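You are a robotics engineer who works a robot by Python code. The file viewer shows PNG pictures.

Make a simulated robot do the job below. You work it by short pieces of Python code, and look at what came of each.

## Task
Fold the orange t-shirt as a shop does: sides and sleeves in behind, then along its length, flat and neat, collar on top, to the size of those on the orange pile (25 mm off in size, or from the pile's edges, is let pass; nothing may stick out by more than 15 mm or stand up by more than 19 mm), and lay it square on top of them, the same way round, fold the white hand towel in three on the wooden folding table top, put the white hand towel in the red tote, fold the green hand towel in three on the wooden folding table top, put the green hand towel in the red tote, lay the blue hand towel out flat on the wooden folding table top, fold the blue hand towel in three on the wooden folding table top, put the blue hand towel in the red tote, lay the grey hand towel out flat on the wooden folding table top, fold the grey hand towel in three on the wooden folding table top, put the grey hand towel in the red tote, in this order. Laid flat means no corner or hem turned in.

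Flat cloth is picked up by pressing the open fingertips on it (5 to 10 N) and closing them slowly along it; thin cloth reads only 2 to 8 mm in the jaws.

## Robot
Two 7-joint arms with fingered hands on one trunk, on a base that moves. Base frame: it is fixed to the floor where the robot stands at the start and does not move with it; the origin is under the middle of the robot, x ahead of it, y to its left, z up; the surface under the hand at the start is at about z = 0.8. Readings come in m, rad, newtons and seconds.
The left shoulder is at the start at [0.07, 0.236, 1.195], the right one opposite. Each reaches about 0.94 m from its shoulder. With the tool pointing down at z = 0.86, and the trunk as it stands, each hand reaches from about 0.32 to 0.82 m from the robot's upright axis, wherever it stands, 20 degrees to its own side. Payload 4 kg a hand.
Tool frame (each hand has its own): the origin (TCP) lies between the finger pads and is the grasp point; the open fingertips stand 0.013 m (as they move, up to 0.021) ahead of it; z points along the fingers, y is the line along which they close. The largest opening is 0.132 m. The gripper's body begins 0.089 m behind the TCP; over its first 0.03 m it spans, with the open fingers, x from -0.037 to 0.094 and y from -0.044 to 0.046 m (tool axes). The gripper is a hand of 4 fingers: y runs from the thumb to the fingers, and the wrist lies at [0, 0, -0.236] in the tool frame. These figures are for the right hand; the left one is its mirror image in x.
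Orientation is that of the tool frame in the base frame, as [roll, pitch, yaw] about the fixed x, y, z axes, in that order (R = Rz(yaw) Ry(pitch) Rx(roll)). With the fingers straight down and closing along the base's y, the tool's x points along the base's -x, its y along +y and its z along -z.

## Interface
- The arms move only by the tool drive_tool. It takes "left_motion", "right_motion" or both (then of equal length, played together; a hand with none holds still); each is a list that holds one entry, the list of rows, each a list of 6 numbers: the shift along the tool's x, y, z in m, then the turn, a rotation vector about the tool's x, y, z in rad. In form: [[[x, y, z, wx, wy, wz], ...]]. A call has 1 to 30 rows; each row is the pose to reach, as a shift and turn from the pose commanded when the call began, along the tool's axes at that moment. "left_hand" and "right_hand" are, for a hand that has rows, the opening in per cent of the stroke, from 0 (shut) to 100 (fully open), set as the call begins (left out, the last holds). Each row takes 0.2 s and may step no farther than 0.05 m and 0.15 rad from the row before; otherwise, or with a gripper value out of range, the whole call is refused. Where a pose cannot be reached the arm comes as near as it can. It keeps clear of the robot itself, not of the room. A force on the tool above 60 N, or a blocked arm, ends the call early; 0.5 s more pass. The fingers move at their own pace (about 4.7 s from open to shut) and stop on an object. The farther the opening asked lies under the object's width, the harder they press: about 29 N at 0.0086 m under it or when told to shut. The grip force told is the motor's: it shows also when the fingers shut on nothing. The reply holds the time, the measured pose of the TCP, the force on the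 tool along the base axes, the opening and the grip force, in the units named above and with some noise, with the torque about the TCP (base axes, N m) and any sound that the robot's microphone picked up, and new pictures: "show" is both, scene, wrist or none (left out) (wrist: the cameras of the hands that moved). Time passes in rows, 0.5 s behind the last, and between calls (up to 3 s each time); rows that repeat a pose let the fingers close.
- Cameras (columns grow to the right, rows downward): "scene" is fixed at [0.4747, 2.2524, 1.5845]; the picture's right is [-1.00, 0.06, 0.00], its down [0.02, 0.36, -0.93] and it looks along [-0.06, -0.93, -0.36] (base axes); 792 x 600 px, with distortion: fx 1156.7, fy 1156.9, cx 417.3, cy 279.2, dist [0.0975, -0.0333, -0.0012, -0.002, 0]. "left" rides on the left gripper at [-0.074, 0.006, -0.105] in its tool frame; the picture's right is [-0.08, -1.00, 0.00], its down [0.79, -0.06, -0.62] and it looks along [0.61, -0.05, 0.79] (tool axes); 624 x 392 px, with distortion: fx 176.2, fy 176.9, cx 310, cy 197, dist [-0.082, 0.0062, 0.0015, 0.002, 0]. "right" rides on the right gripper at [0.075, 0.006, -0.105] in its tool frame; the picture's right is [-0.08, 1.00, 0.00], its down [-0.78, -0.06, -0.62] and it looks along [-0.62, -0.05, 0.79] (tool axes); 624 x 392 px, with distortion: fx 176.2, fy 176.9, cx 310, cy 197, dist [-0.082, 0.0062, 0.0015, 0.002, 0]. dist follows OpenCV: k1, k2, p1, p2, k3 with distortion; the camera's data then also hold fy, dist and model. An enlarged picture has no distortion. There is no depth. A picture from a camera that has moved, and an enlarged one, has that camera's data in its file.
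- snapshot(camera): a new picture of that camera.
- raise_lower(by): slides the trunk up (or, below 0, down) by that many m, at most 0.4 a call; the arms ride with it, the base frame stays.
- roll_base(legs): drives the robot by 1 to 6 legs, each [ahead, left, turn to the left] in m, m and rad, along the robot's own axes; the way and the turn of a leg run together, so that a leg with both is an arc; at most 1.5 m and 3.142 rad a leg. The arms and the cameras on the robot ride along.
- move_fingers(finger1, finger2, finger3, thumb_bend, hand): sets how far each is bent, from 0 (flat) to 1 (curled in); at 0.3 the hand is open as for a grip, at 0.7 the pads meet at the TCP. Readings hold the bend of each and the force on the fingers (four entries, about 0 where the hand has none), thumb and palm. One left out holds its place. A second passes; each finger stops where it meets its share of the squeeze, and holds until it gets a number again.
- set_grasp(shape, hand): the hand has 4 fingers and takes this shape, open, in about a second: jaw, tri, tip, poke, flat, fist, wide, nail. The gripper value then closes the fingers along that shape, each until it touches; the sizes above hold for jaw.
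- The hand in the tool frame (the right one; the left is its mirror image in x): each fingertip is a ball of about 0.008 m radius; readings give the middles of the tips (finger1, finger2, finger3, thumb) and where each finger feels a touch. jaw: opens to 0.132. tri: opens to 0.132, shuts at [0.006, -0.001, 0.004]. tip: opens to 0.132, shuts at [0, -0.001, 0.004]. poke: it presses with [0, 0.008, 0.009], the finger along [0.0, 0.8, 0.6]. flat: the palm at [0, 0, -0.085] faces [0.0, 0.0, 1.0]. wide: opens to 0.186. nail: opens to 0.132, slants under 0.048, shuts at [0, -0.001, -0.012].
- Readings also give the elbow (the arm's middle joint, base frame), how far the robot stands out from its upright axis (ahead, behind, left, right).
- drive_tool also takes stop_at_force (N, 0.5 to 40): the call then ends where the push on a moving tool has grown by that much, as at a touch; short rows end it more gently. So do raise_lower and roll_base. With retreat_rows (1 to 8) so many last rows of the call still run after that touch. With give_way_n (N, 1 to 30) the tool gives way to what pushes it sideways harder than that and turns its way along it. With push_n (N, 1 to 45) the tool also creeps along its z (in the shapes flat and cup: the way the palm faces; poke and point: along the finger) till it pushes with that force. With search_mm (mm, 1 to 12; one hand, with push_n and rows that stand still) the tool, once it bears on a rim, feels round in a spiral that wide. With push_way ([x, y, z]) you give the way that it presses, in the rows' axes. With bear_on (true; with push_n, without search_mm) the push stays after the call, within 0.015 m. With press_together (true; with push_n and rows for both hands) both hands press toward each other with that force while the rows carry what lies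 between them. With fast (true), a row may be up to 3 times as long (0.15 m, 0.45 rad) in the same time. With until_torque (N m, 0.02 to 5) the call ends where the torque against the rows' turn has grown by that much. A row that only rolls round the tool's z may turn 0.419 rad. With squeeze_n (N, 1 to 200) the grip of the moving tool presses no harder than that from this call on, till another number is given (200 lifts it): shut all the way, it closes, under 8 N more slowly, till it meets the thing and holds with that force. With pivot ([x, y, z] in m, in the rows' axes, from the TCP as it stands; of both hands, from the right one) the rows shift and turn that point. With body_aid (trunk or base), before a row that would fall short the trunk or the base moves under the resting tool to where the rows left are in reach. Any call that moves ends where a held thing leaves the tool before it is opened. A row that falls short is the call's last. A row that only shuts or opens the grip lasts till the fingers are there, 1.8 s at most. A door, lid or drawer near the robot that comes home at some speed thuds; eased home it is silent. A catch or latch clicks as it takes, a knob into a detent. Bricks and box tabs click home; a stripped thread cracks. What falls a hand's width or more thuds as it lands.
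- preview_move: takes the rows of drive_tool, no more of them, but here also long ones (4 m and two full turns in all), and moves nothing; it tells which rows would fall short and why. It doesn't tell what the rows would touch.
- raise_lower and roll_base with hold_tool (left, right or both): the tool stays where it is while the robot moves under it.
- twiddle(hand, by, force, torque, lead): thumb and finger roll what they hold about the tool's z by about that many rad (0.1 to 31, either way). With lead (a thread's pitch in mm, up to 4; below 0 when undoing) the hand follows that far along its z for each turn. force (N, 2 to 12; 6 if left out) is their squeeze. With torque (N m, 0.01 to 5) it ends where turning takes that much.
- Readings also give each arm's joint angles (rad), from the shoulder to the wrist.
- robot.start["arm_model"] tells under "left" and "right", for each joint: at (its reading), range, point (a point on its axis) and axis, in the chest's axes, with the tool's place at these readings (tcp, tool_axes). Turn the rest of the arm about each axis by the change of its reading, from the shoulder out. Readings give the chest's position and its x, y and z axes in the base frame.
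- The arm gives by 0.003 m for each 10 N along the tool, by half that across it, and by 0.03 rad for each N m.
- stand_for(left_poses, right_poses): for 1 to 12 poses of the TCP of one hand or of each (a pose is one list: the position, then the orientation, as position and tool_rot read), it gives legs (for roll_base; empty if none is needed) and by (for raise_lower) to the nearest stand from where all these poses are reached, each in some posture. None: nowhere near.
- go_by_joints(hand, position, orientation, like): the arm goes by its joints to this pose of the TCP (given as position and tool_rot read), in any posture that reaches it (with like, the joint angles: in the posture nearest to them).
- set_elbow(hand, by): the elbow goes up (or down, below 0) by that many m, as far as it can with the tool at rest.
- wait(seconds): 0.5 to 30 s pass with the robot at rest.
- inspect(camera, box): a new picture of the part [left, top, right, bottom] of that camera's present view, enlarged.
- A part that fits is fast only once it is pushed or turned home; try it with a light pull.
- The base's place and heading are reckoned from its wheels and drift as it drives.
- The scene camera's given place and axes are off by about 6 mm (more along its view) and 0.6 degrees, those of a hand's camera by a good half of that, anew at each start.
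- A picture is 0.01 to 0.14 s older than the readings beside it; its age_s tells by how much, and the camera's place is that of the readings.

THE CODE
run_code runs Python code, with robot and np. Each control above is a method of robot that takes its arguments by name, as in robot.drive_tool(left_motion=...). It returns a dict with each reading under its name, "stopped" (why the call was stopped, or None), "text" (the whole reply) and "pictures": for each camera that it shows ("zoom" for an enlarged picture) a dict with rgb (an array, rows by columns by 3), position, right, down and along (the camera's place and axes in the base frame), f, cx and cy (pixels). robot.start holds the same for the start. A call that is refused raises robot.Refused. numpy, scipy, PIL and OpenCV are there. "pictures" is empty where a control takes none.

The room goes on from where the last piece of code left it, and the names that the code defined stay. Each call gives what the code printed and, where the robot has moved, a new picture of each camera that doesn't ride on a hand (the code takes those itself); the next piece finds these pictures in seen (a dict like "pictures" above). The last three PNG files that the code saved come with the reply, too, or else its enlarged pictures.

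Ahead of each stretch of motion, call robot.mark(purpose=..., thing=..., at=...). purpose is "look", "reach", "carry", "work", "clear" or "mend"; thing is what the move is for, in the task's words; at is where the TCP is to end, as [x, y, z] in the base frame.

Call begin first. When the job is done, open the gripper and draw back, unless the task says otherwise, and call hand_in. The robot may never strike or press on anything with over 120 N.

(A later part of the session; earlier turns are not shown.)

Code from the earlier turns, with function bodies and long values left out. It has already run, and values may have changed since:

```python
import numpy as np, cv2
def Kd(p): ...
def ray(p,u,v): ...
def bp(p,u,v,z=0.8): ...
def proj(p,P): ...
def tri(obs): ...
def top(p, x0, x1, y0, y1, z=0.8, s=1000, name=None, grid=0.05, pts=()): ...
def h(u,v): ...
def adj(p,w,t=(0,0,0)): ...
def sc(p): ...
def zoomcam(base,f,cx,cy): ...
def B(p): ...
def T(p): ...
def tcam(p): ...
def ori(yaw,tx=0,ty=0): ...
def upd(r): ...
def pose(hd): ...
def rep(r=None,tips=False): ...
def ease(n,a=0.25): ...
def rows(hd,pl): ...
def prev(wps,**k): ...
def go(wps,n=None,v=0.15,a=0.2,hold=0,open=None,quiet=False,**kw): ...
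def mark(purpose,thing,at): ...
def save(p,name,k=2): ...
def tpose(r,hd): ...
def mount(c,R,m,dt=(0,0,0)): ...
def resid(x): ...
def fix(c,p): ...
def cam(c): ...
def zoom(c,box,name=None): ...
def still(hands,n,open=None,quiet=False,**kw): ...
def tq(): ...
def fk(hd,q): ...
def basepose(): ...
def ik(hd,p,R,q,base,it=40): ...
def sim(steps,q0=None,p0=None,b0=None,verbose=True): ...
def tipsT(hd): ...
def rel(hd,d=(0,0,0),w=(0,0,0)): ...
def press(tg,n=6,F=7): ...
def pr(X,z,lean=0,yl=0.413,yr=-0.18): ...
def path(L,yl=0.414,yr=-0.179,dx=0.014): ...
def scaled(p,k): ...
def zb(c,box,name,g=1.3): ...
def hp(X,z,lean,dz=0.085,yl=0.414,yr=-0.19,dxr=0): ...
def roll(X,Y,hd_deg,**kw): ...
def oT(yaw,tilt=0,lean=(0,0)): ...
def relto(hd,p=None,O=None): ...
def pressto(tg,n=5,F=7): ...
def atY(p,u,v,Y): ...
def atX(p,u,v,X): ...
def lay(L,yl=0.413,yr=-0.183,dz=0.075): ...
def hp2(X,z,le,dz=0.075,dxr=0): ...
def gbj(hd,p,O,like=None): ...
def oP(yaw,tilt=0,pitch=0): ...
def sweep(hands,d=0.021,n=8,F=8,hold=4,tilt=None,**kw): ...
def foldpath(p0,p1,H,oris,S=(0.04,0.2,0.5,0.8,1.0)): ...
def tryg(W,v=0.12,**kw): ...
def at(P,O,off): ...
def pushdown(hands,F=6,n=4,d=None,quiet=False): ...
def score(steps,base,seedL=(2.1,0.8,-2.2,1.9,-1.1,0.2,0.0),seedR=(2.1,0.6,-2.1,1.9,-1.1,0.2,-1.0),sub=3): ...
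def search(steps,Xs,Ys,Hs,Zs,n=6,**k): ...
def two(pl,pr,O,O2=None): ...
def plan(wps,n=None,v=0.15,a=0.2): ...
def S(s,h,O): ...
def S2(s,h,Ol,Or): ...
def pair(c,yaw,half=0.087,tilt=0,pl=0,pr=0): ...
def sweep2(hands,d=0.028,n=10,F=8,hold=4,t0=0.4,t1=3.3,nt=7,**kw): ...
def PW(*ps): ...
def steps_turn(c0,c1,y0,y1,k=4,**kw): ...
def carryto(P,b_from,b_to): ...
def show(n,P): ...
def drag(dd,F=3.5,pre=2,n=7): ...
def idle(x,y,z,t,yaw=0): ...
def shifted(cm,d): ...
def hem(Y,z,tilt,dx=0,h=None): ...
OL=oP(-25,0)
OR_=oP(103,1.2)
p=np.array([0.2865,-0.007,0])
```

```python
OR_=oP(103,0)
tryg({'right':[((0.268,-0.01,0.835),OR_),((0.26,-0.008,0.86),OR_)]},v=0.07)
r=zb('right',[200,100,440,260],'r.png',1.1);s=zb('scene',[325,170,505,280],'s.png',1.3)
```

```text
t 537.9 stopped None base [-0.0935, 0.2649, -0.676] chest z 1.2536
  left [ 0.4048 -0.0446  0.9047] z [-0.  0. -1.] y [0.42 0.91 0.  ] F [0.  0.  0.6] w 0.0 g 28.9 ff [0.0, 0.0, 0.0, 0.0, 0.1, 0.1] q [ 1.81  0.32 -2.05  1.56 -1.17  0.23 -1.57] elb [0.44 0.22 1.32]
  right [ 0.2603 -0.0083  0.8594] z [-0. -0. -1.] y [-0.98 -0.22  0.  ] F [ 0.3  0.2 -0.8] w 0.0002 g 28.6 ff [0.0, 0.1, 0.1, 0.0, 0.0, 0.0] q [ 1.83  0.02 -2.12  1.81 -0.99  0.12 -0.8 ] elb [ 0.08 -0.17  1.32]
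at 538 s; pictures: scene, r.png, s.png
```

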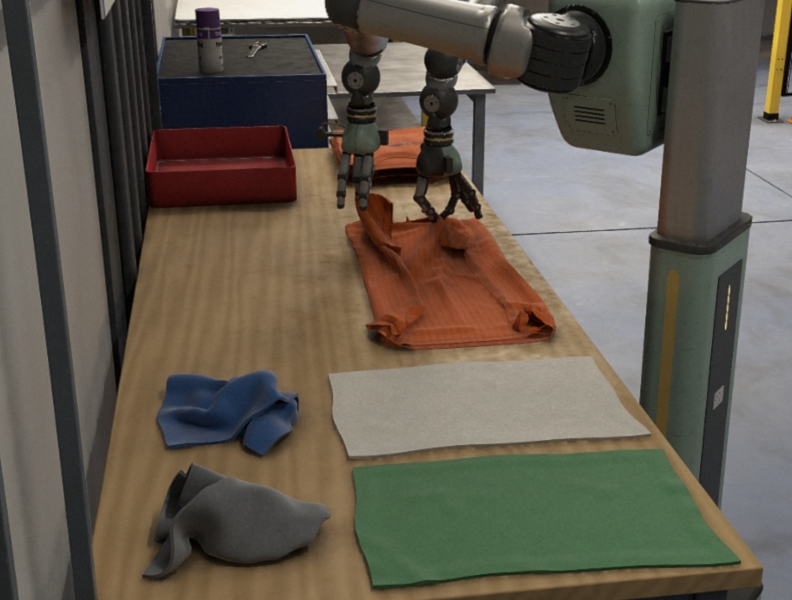

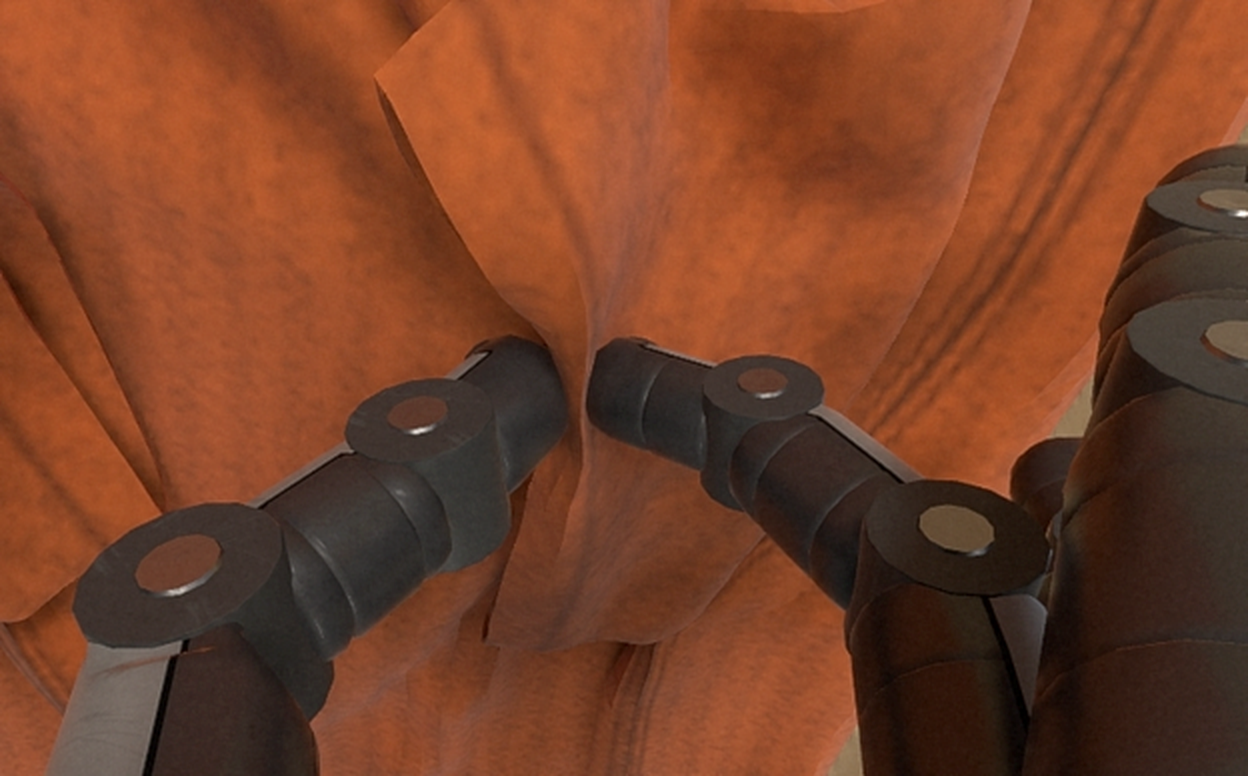

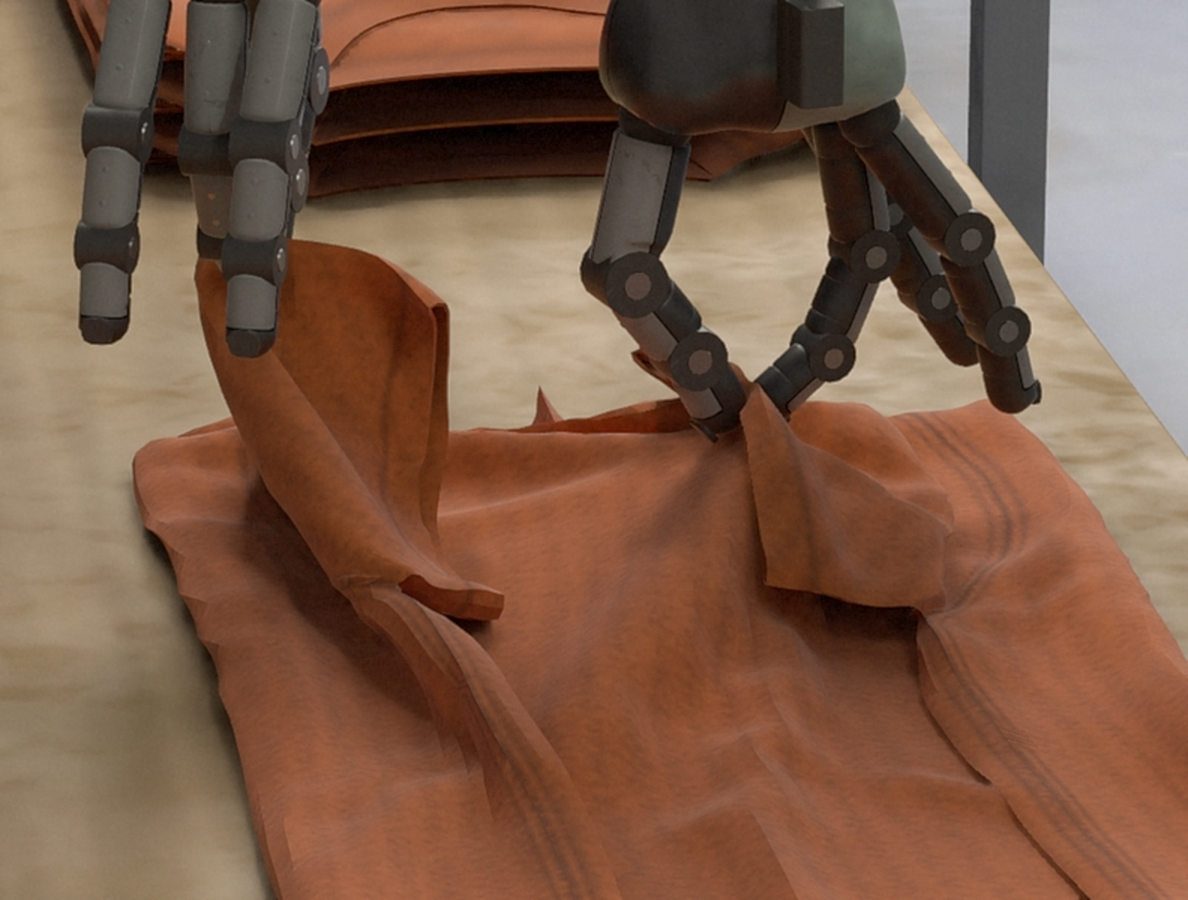

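```python
still(['right'],4,squeeze_n=1)
s=zb('scene',[385,195,485,265],'s.png',1.3);r=zb('right',[235,130,385,240],'r0.png',1.1);l=zb('left',[230,160,400,330],'l.png',1.2)
```

```text
t 539.5 stopped None base [-0.0934, 0.2649, -0.676] chest z 1.2536
  left [ 0.4047 -0.0446  0.9046] z [-0.  0. -1.] y [0.42 0.91 0.  ] F [0.1 0.1 0.7] w 0.0 g 29.3 ff [0.0, 0.0, 0.0, 0.1, 0.1, 0.1] q [ 1.81  0.32 -2.05  1.56 -1.17  0.23 -1.57] elb [0.44 0.22 1.32]
  right [ 0.26   -0.0084  0.859 ] z [-0. -0. -1.] y [-0.98 -0.22  0.  ] F [ 0.1  0.3 -0.2] w 0.0 g 1.2 ff [0.1, 0.1, 0.1, 0.0, 0.0, 0.0] q [ 1.82  0.02 -2.12  1.81 -0.99  0.12 -0.8 ] elb [ 0.08 -0.17  1.33]
at 539 s; pictures: scene, s.png, r0.png, l.png
```

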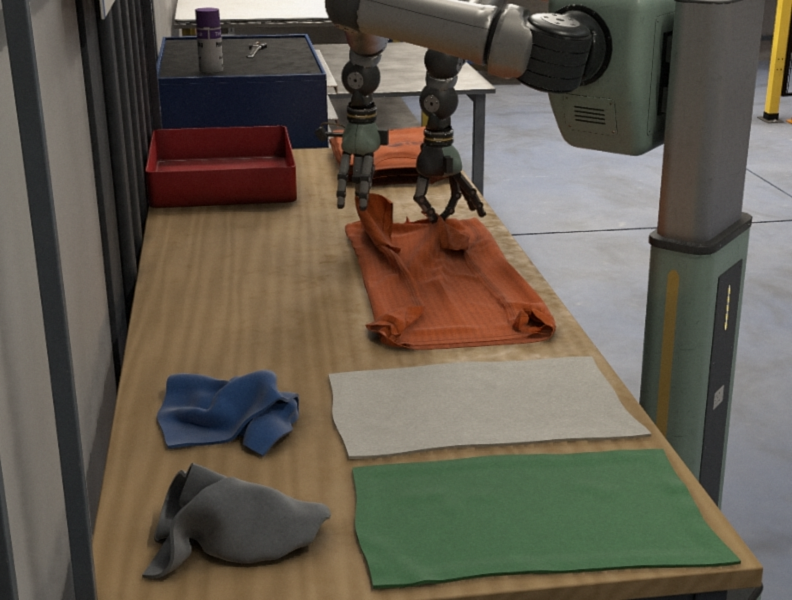

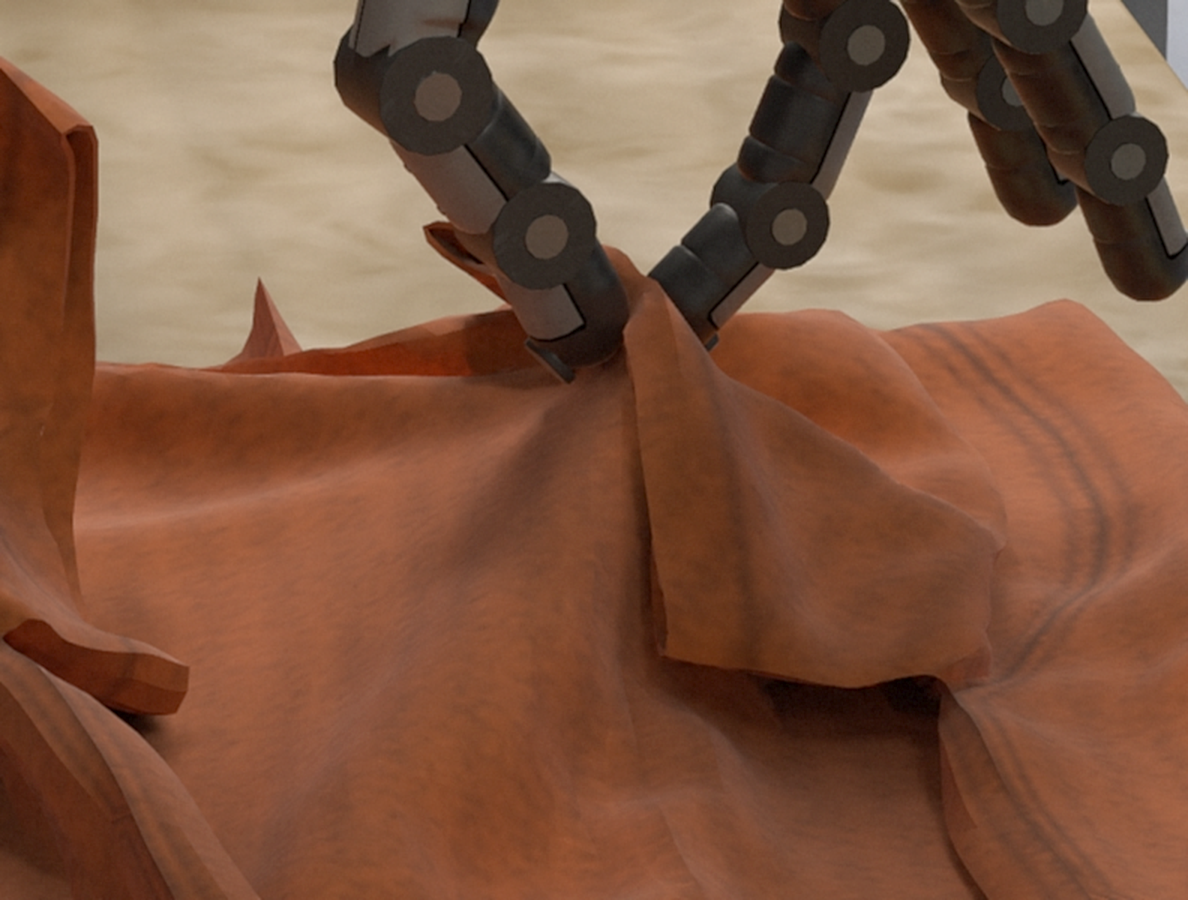

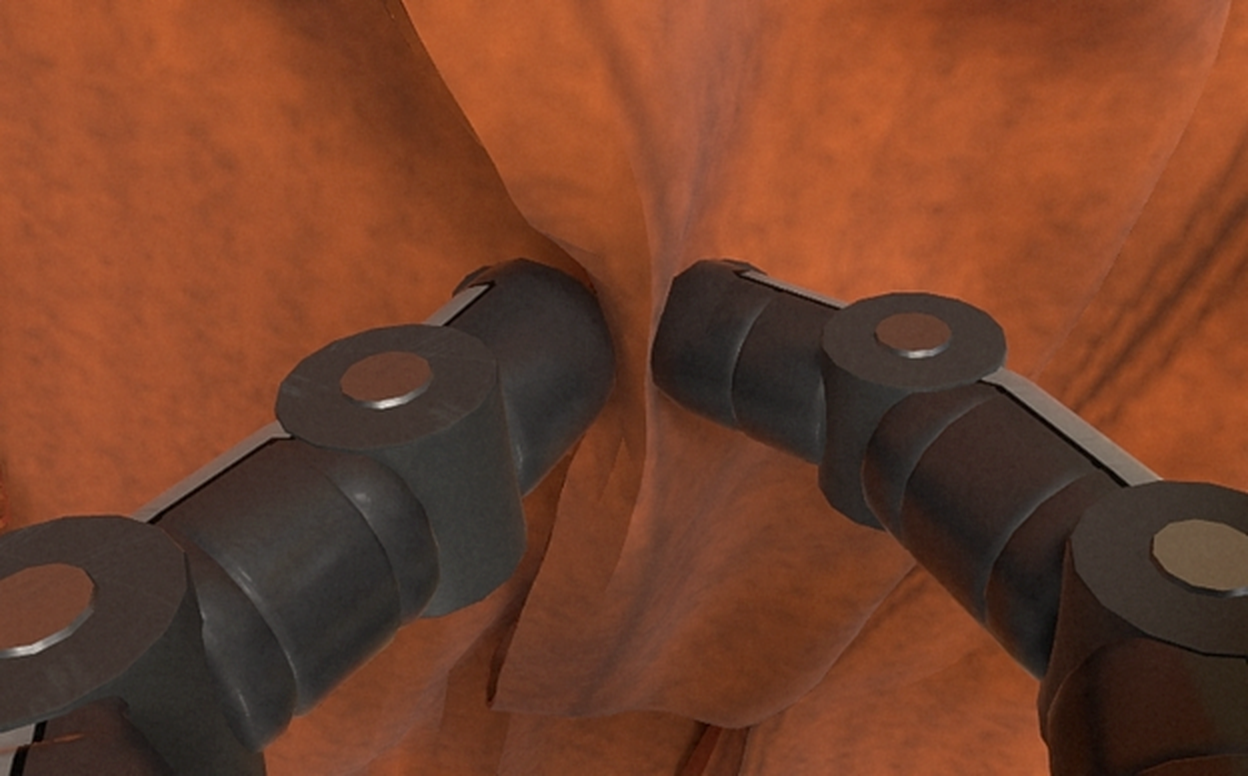

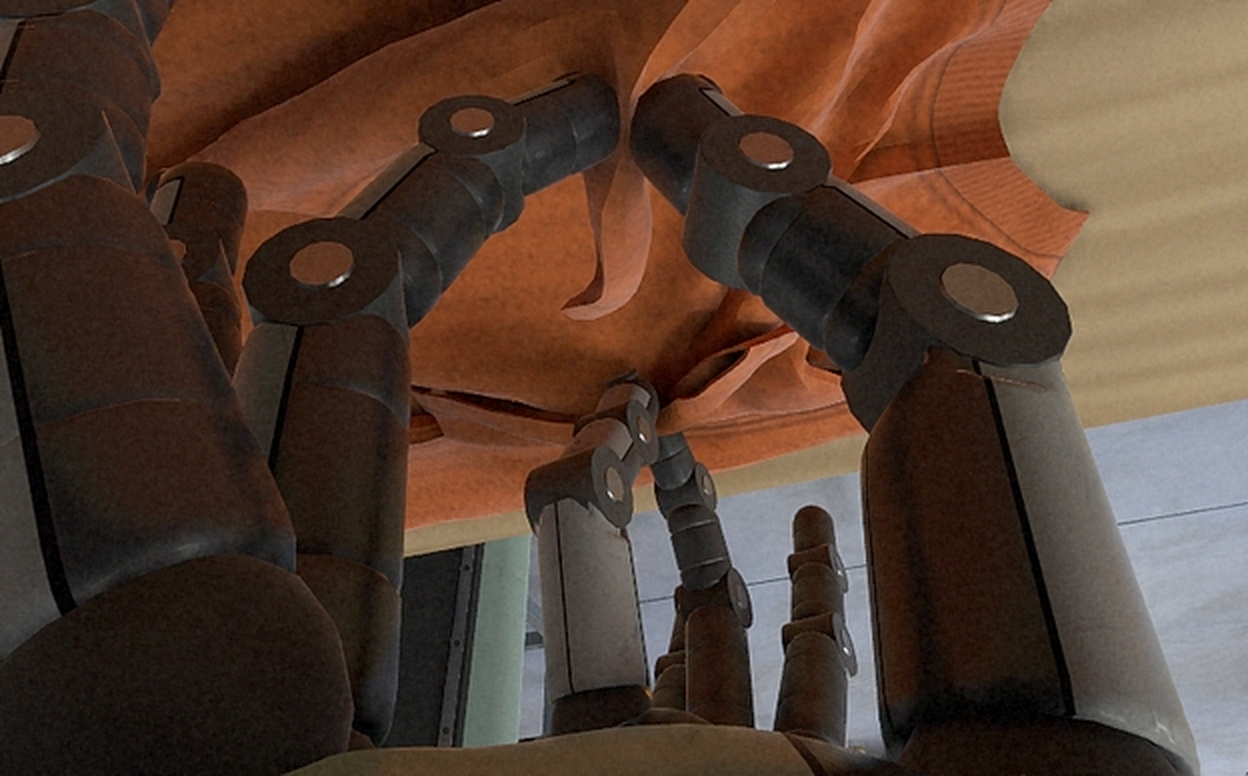

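```python
O2=oP(-8,25)
mark('mend','orange t-shirt',(0.425,-0.055,0.85))
tryg({'left':[((0.397,-0.052,0.885),oP(-15,15)),((0.392,-0.055,0.86),O2)]},v=0.08,a=0.3,quiet=True)
def dragv(hd,v,F=5,pre=4,n=7):
    R=pose(hd)[1]
    r=upd(robot.drive_tool(**{hd+'_motion':[[rel(hd,np.array(v)*max(0,(i+1-pre))/n) for i in range(pre+n)]]},push_n=F,push_way=[float(x) for x in R.inv().apply([0,0,-1])]));rep();return r
dragv('left',[0.03,0,0],F=6,pre=6,n=7)
print(tipsT('left').round(3))
s=zb('scene',[325,170,505,280],'s.png',1.3);r=zb('right',None,'r.png',1.1)
```

```text
t 545.7 stopped None base [-0.0935, 0.2649, -0.676] chest z 1.2535
  left [ 0.4203 -0.0553  0.8512] z [-0.06 -0.41 -0.91] y [ 0.12  0.9  -0.42] F [-2.   0.4  5.9] w 0.0 g 28.7 ff [0.0, 0.1, 0.0, 0.1, 0.0, 0.0] q [ 1.59  0.67 -1.98  1.76 -0.74 -0.1  -1.47] elb [0.49 0.33 1.25]
  right [ 0.2603 -0.008   0.8594] z [-0. -0. -1.] y [-0.98 -0.22  0.  ] F [ 0.   0.2 -0.1] w 0.0 g 0.7 ff [0.0, 0.0, 0.0, 0.0, 0.0, 0.0] q [ 1.82  0.02 -2.12  1.81 -0.99  0.12 -0.8 ] elb [ 0.08 -0.17  1.33]
[[ 0.452  0.009  0.815]
 [ 0.421 -0.051  0.842]
 [ 0.406  0.016  0.815]
 [ 0.419 -0.065  0.852]]
at 546 s; pictures: scene, s.png, r.png
```

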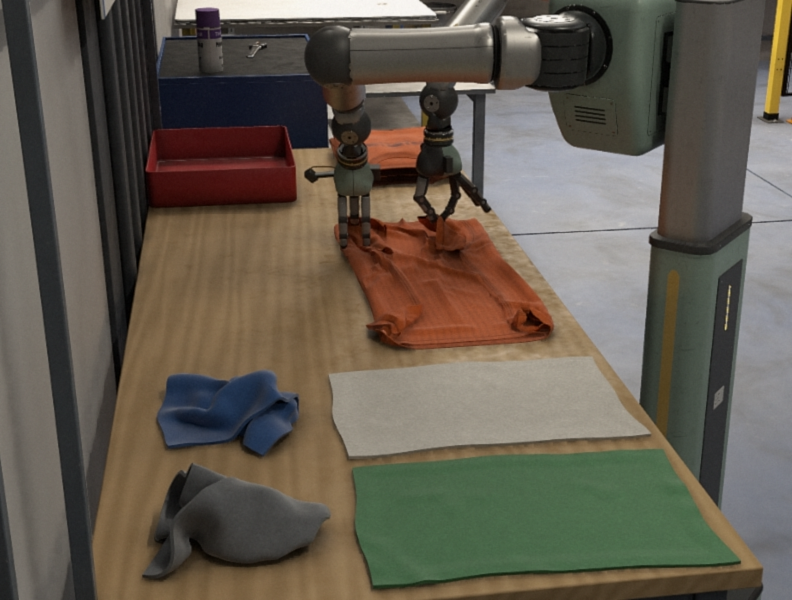

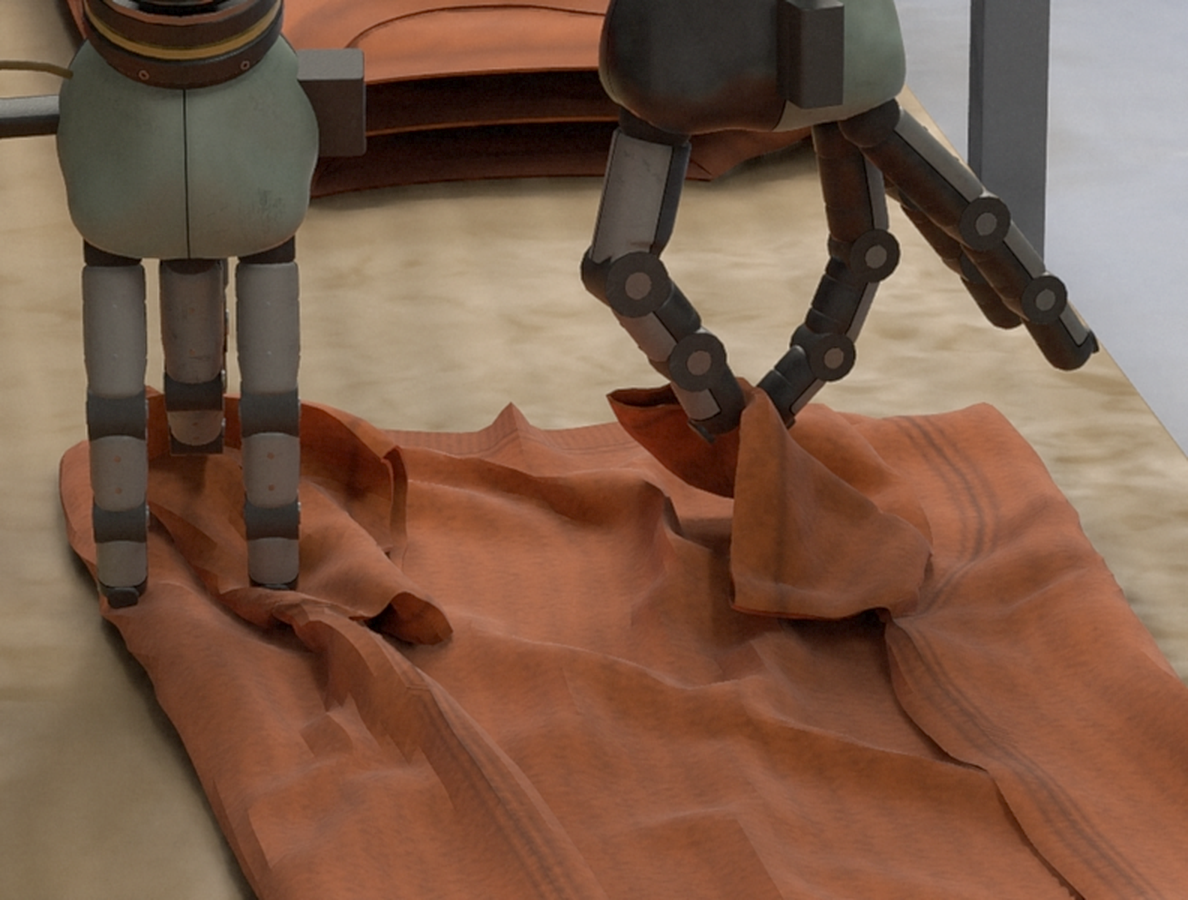

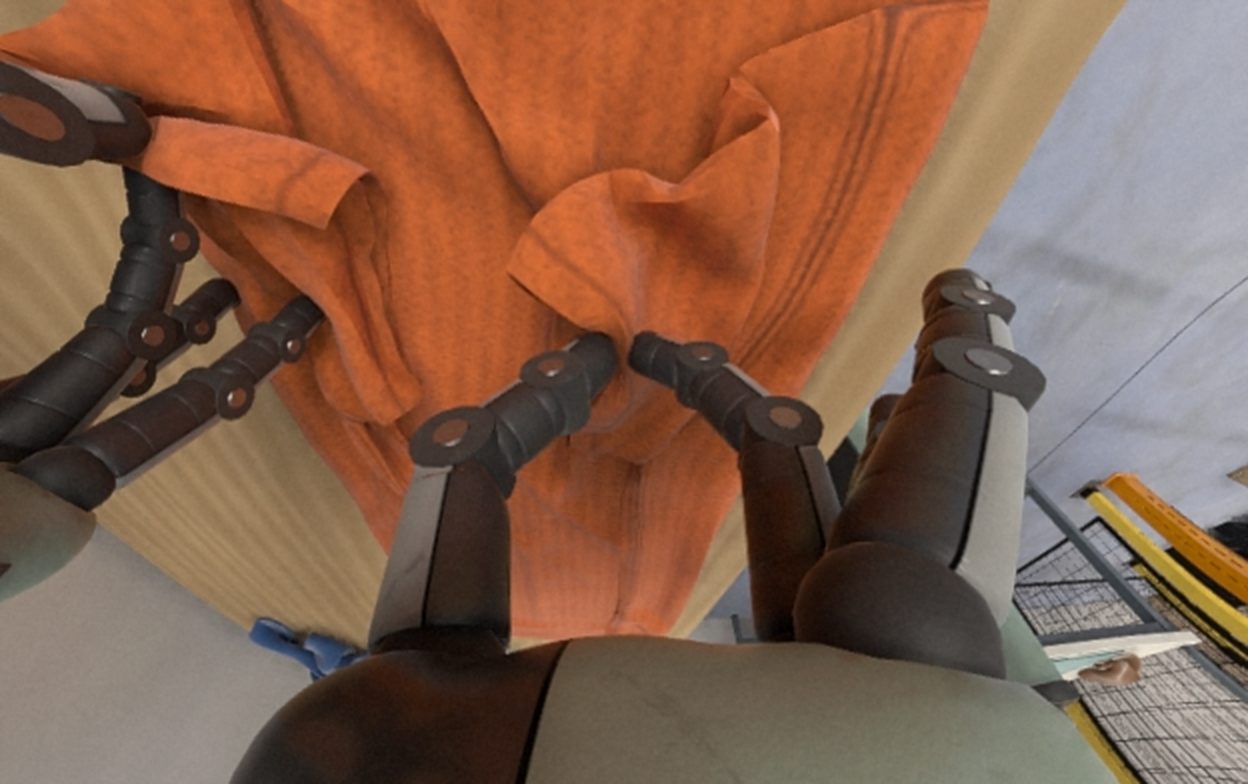

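```python
O3=oP(100,20)
mark('mend','orange t-shirt',(0.238,0.0,0.842))
tryg({'right':[((0.256,0.003,0.852),O3)]},n=7,squeeze_n=200,open=0)
print(tipsT('right').round(3))
dragv('right',[-0.018,0,0],F=6,pre=5,n=5)
print(tipsT('right').round(3))
s=zb('scene',[325,170,525,300],'s.png',1.3);r=zb('right',None,'r.png',1.1)
```

```text
t 548.0 stopped None base [-0.0934, 0.2649, -0.676] chest z 1.2535
  left [ 0.4203 -0.0555  0.8513] z [-0.06 -0.41 -0.91] y [ 0.13  0.9  -0.42] F [-2.  -0.   5.6] w 0.0 g 29.2 ff [0.0, 0.0, 0.1, 0.0, 0.0, 0.1] q [ 1.6   0.67 -1.98  1.76 -0.74 -0.1  -1.47] elb [0.49 0.33 1.25]
  right [0.2559 0.0032 0.852 ] z [ 0.34  0.06 -0.94] y [-0.93 -0.16 -0.34] F [-0.5  0.8  0.4] w 0.0 g 29.0 ff [0.1, 0.0, 0.1, 0.0, 0.1, 0.0] q [ 1.76  0.23 -2.15  2.09 -0.76 -0.34 -0.8 ] elb [ 0.03 -0.22  1.3 ]
[[ 0.189 -0.032  0.822]
 [ 0.25   0.002  0.844]
 [ 0.181  0.013  0.821]
 [ 0.265  0.004  0.851]]
t 550.6 stopped None base [-0.0934, 0.2649, -0.676] chest z 1.2536
  left [ 0.4202 -0.0556  0.8514] z [-0.06 -0.41 -0.91] y [ 0.12  0.9  -0.42] F [-1.7  0.4  5.6] w 0.0 g 28.2 ff [0.0, 0.0, 0.1, 0.1, 0.0, 0.1] q [ 1.59  0.67 -1.98  1.76 -0.74 -0.1  -1.47] elb [0.49 0.33 1.25]
  right [0.239  0.0033 0.8401] z [ 0.33  0.06 -0.94] y [-0.93 -0.17 -0.34] F [1.9 0.1 4.3] w 0.0 g 28.9 ff [0.0, 0.0, 0.0, 0.0, 0.0, 0.0] q [ 1.74  0.25 -2.18  2.12 -0.75 -0.39 -0.81] elb [ 0.02 -0.23  1.29]
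[[ 0.175 -0.031  0.81 ]
 [ 0.233  0.002  0.832]
 [ 0.167  0.015  0.81 ]
 [ 0.248  0.004  0.839]]
at 551 s; pictures: scene, s.png, r.png
```

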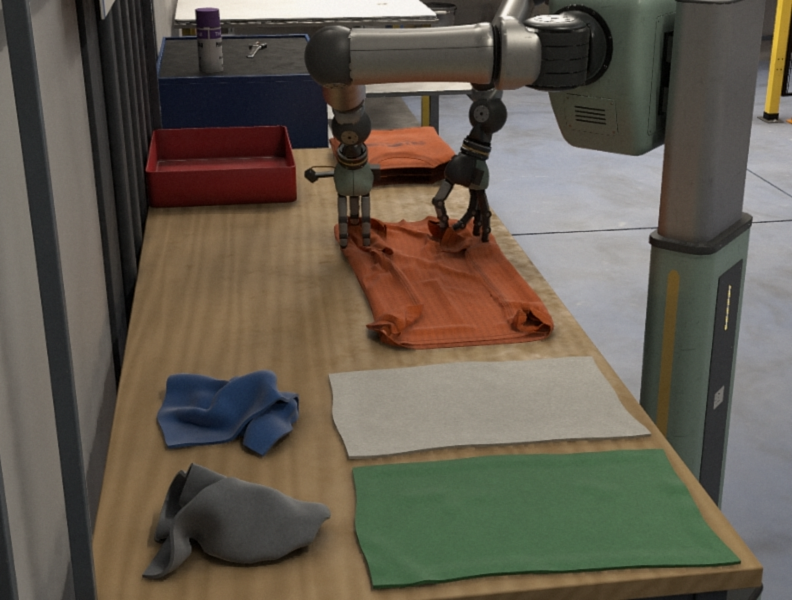

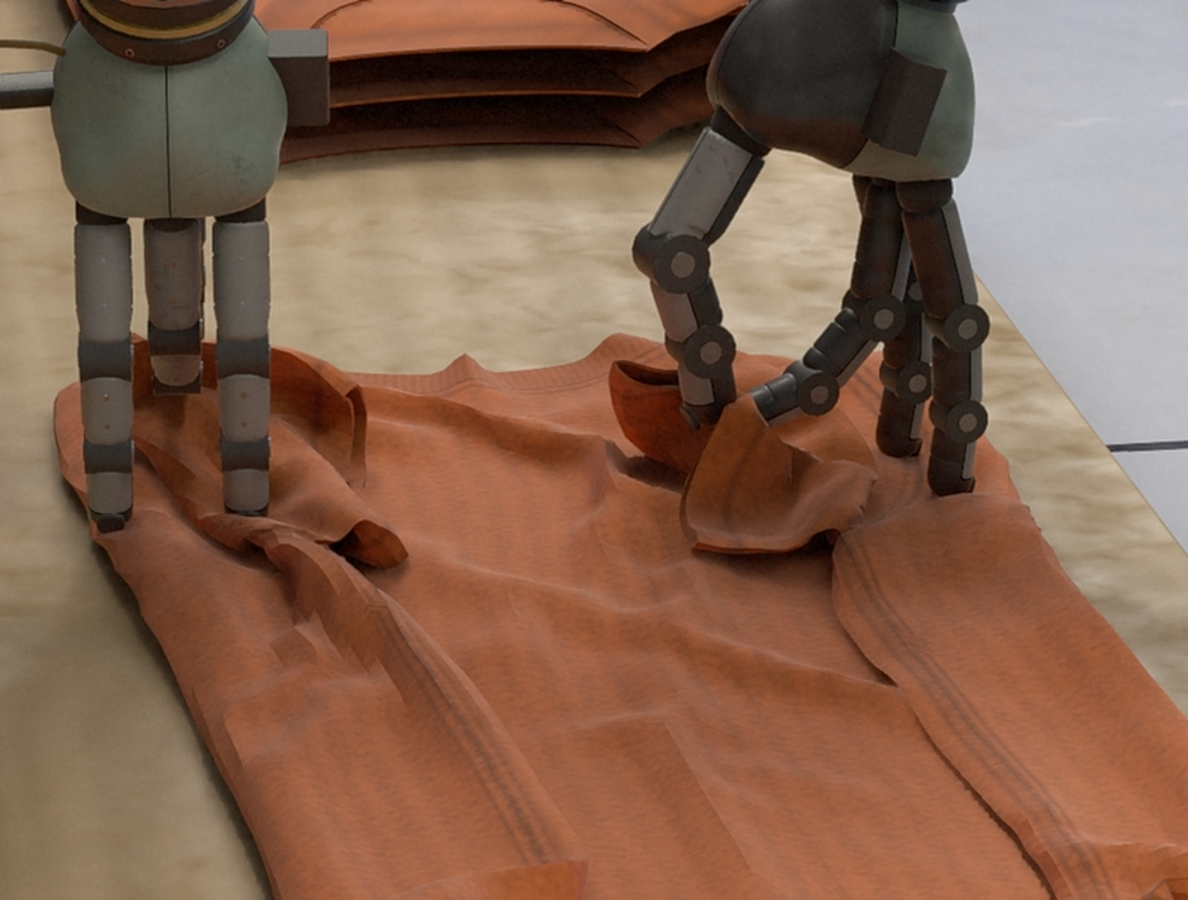

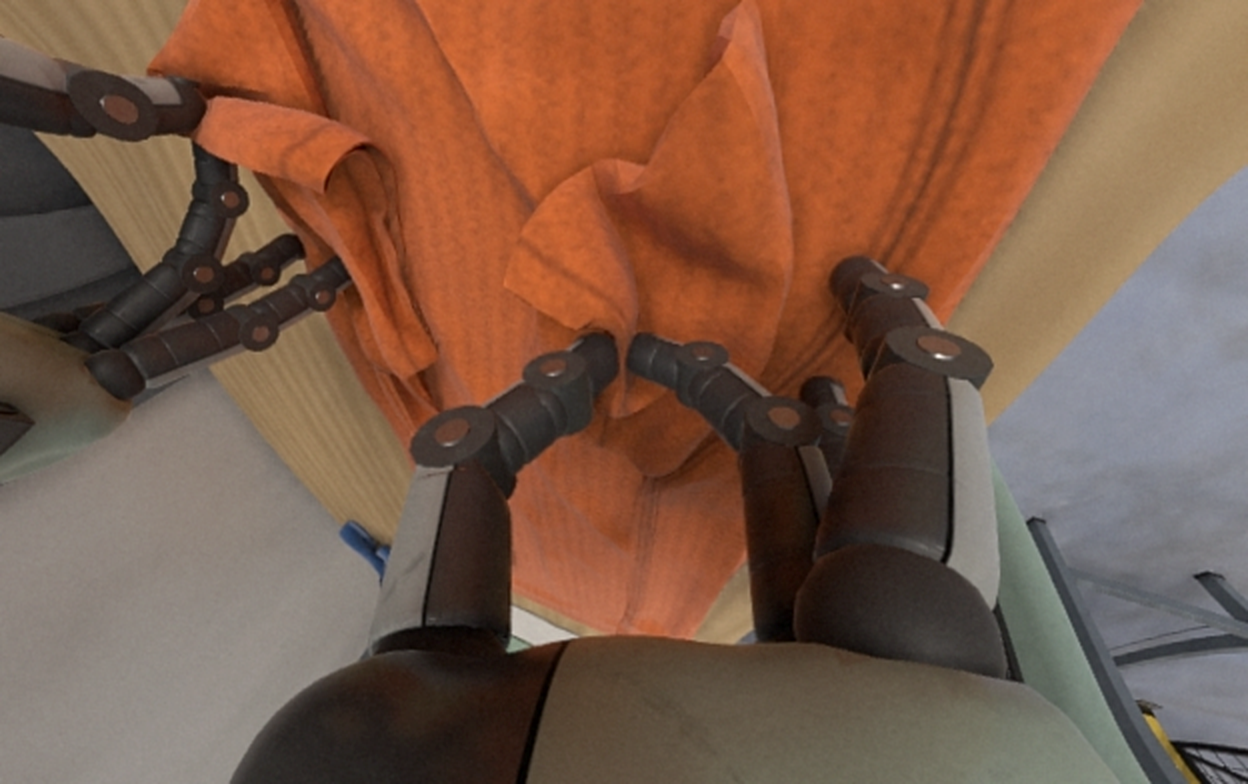

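```python
mark('mend','orange t-shirt',(0.285,-0.028,0.835))
tryg({'left':[((0.41,-0.053,0.895),oP(-15,10)),((0.35,-0.04,0.89),oP(-27,0)),((0.285,-0.028,0.838),oP(-35,0))],
      'right':[((0.225,0.0,0.88),oP(100,15)),((0.17,0.0,0.91),oP(98,10)),((0.145,0.0,0.915),oP(96,8))]},v=0.1,a=0.3)
s=zb('scene',[325,170,525,300],'s.png',1.3);r=zb('right',None,'r.png',1.1);l=zb('left',None,'l.png',1.1)
```

```text
t 555.1 stopped None base [-0.0934, 0.2649, -0.676] chest z 1.2542
  left [ 0.2875 -0.027   0.835 ] z [ 0.   -0.01 -1.  ] y [ 0.57  0.82 -0.01] F [0.3 0.1 0.9] w 0.0 g 28.5 ff [0.0, 0.1, 0.0, 0.0, 0.0, 0.0] q [ 1.67  0.21 -2.04  1.77 -1.11  0.   -1.45] elb [0.43 0.19 1.28]
  right [ 0.144  -0.0008  0.9127] z [ 0.14  0.02 -0.99] y [-0.98 -0.1  -0.14] F [0.1 0.7 0. ] w 0.0 g 29.0 ff [0.1, 0.0, 0.1, 0.0, 0.1, 0.0] q [ 1.95  0.31 -2.08  2.39 -0.98 -0.15 -0.46] elb [-0.01 -0.22  1.37]
at 555 s; pictures: scene, s.png, r.png, l.png
```

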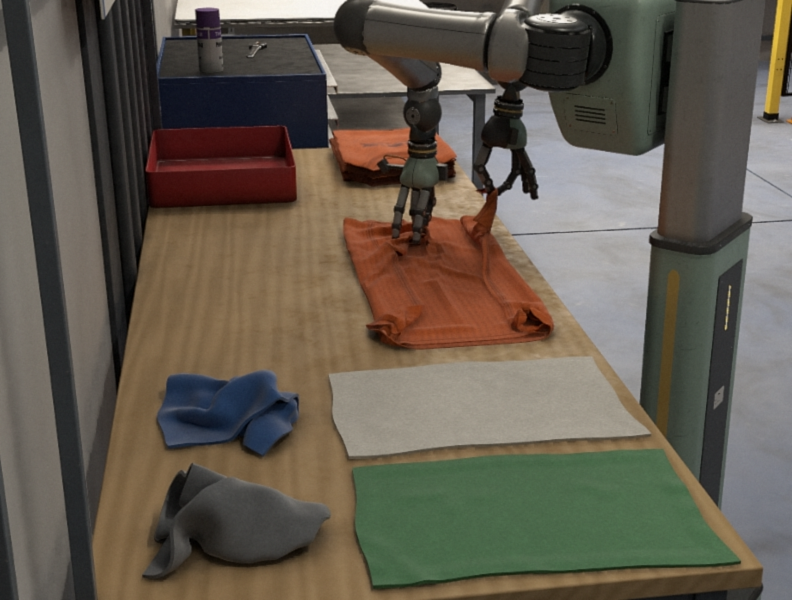

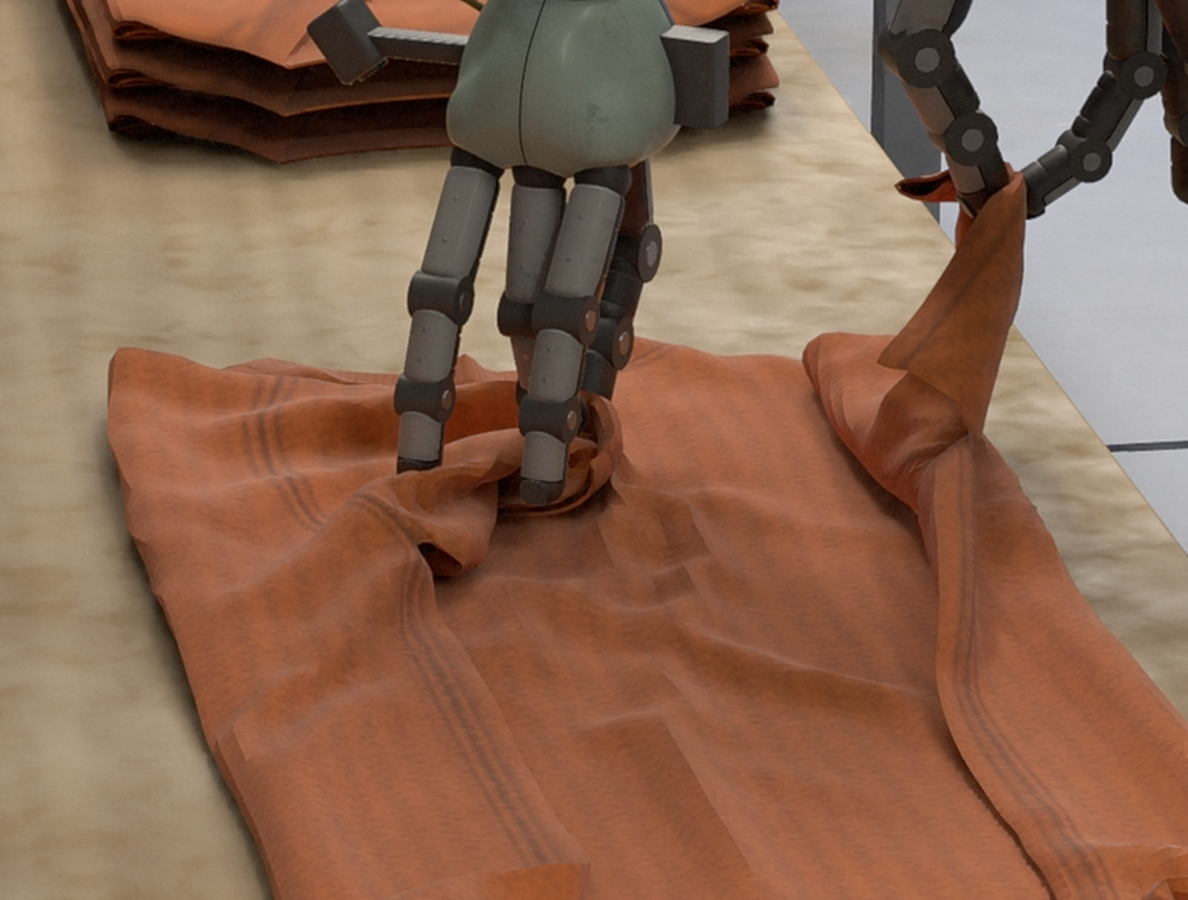

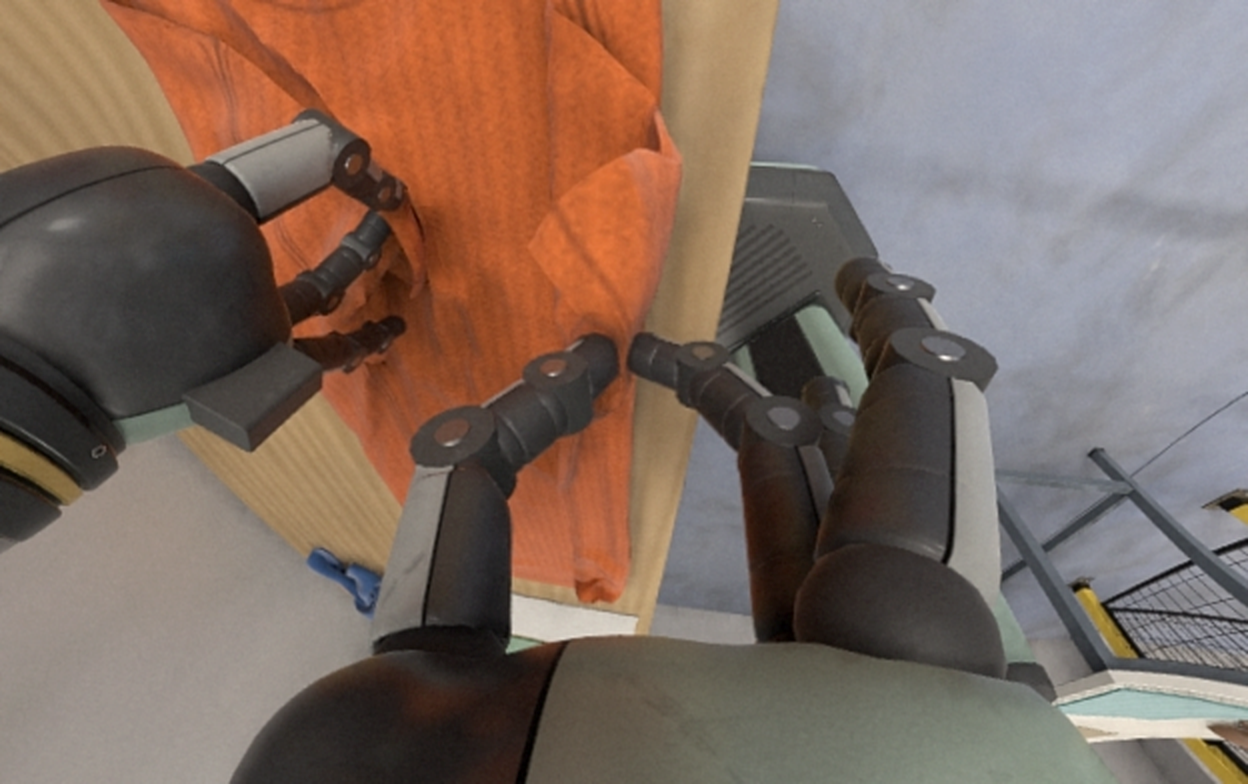

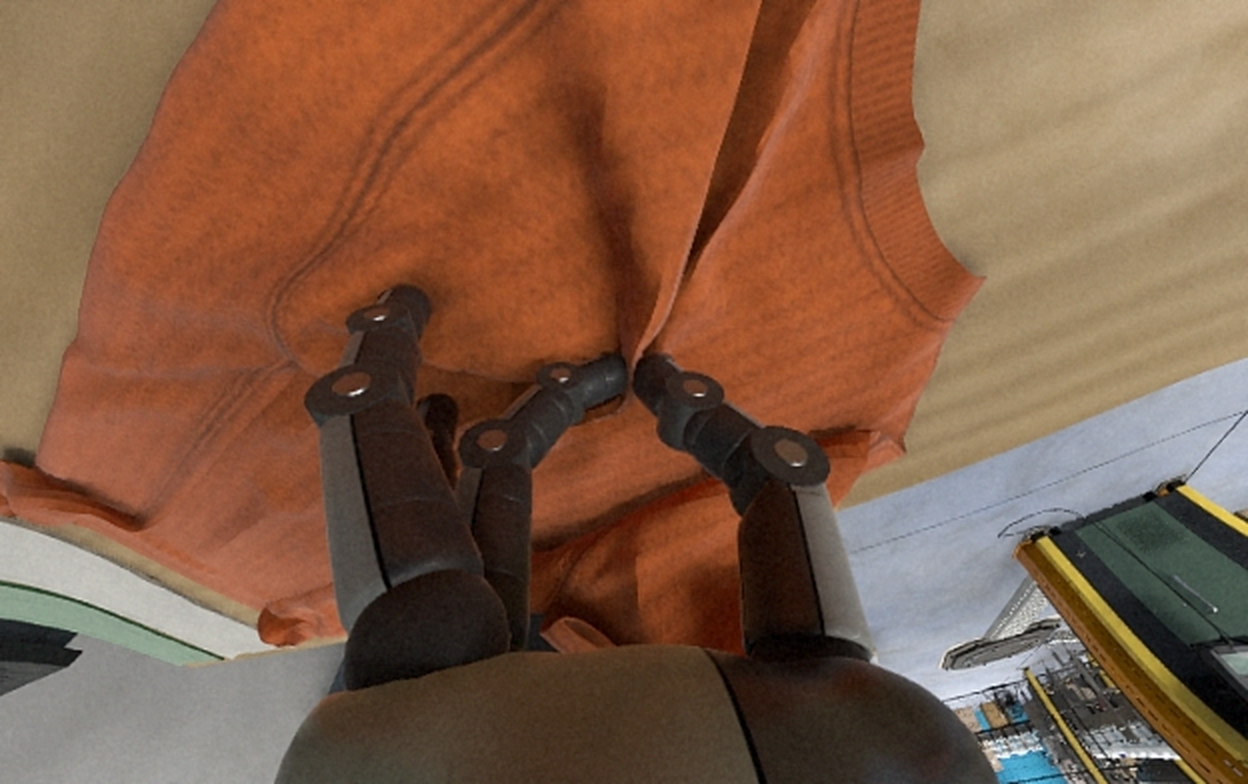

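```python
print(ori(-35).apply([1,0,0]),oP(-35,0,20).apply([1,0,0]))
tryg({'left':[((0.292,-0.035,0.885),oP(-30,-5,20))]},v=0.08)
s=zb('scene',[335,170,485,280],'s.png',1.3);r=zb('right',[120,50,300,220],'r.png',1.1);l=zb('left',None,'l.png',1.1)
```

```text
[-0.81915204  0.57357644  0.        ] [-0.76975113  0.53898554  0.34202014]
t 557.6 stopped None base [-0.0934, 0.2649, -0.676] chest z 1.2538
  left [ 0.2918 -0.0355  0.885 ] z [-0.25  0.25 -0.94] y [0.52 0.85 0.09] F [-0.2  0.5  0.5] w 0.0 g 29.1 ff [0.0, 0.0, 0.0, 0.1, 0.0, 0.1] q [ 1.72  0.1  -2.05  1.4  -1.25  0.57 -1.65] elb [0.4  0.16 1.29]
  right [ 0.1436 -0.0005  0.913 ] z [ 0.14  0.02 -0.99] y [-0.98 -0.1  -0.14] F [0.1 0.5 0.1] w 0.0 g 29.0 ff [0.0, 0.0, 0.1, 0.0, 0.0, 0.0] q [ 1.96  0.31 -2.08  2.39 -0.98 -0.14 -0.46] elb [-0.01 -0.22  1.37]
at 558 s; pictures: scene, s.png, r.png, l.png
```

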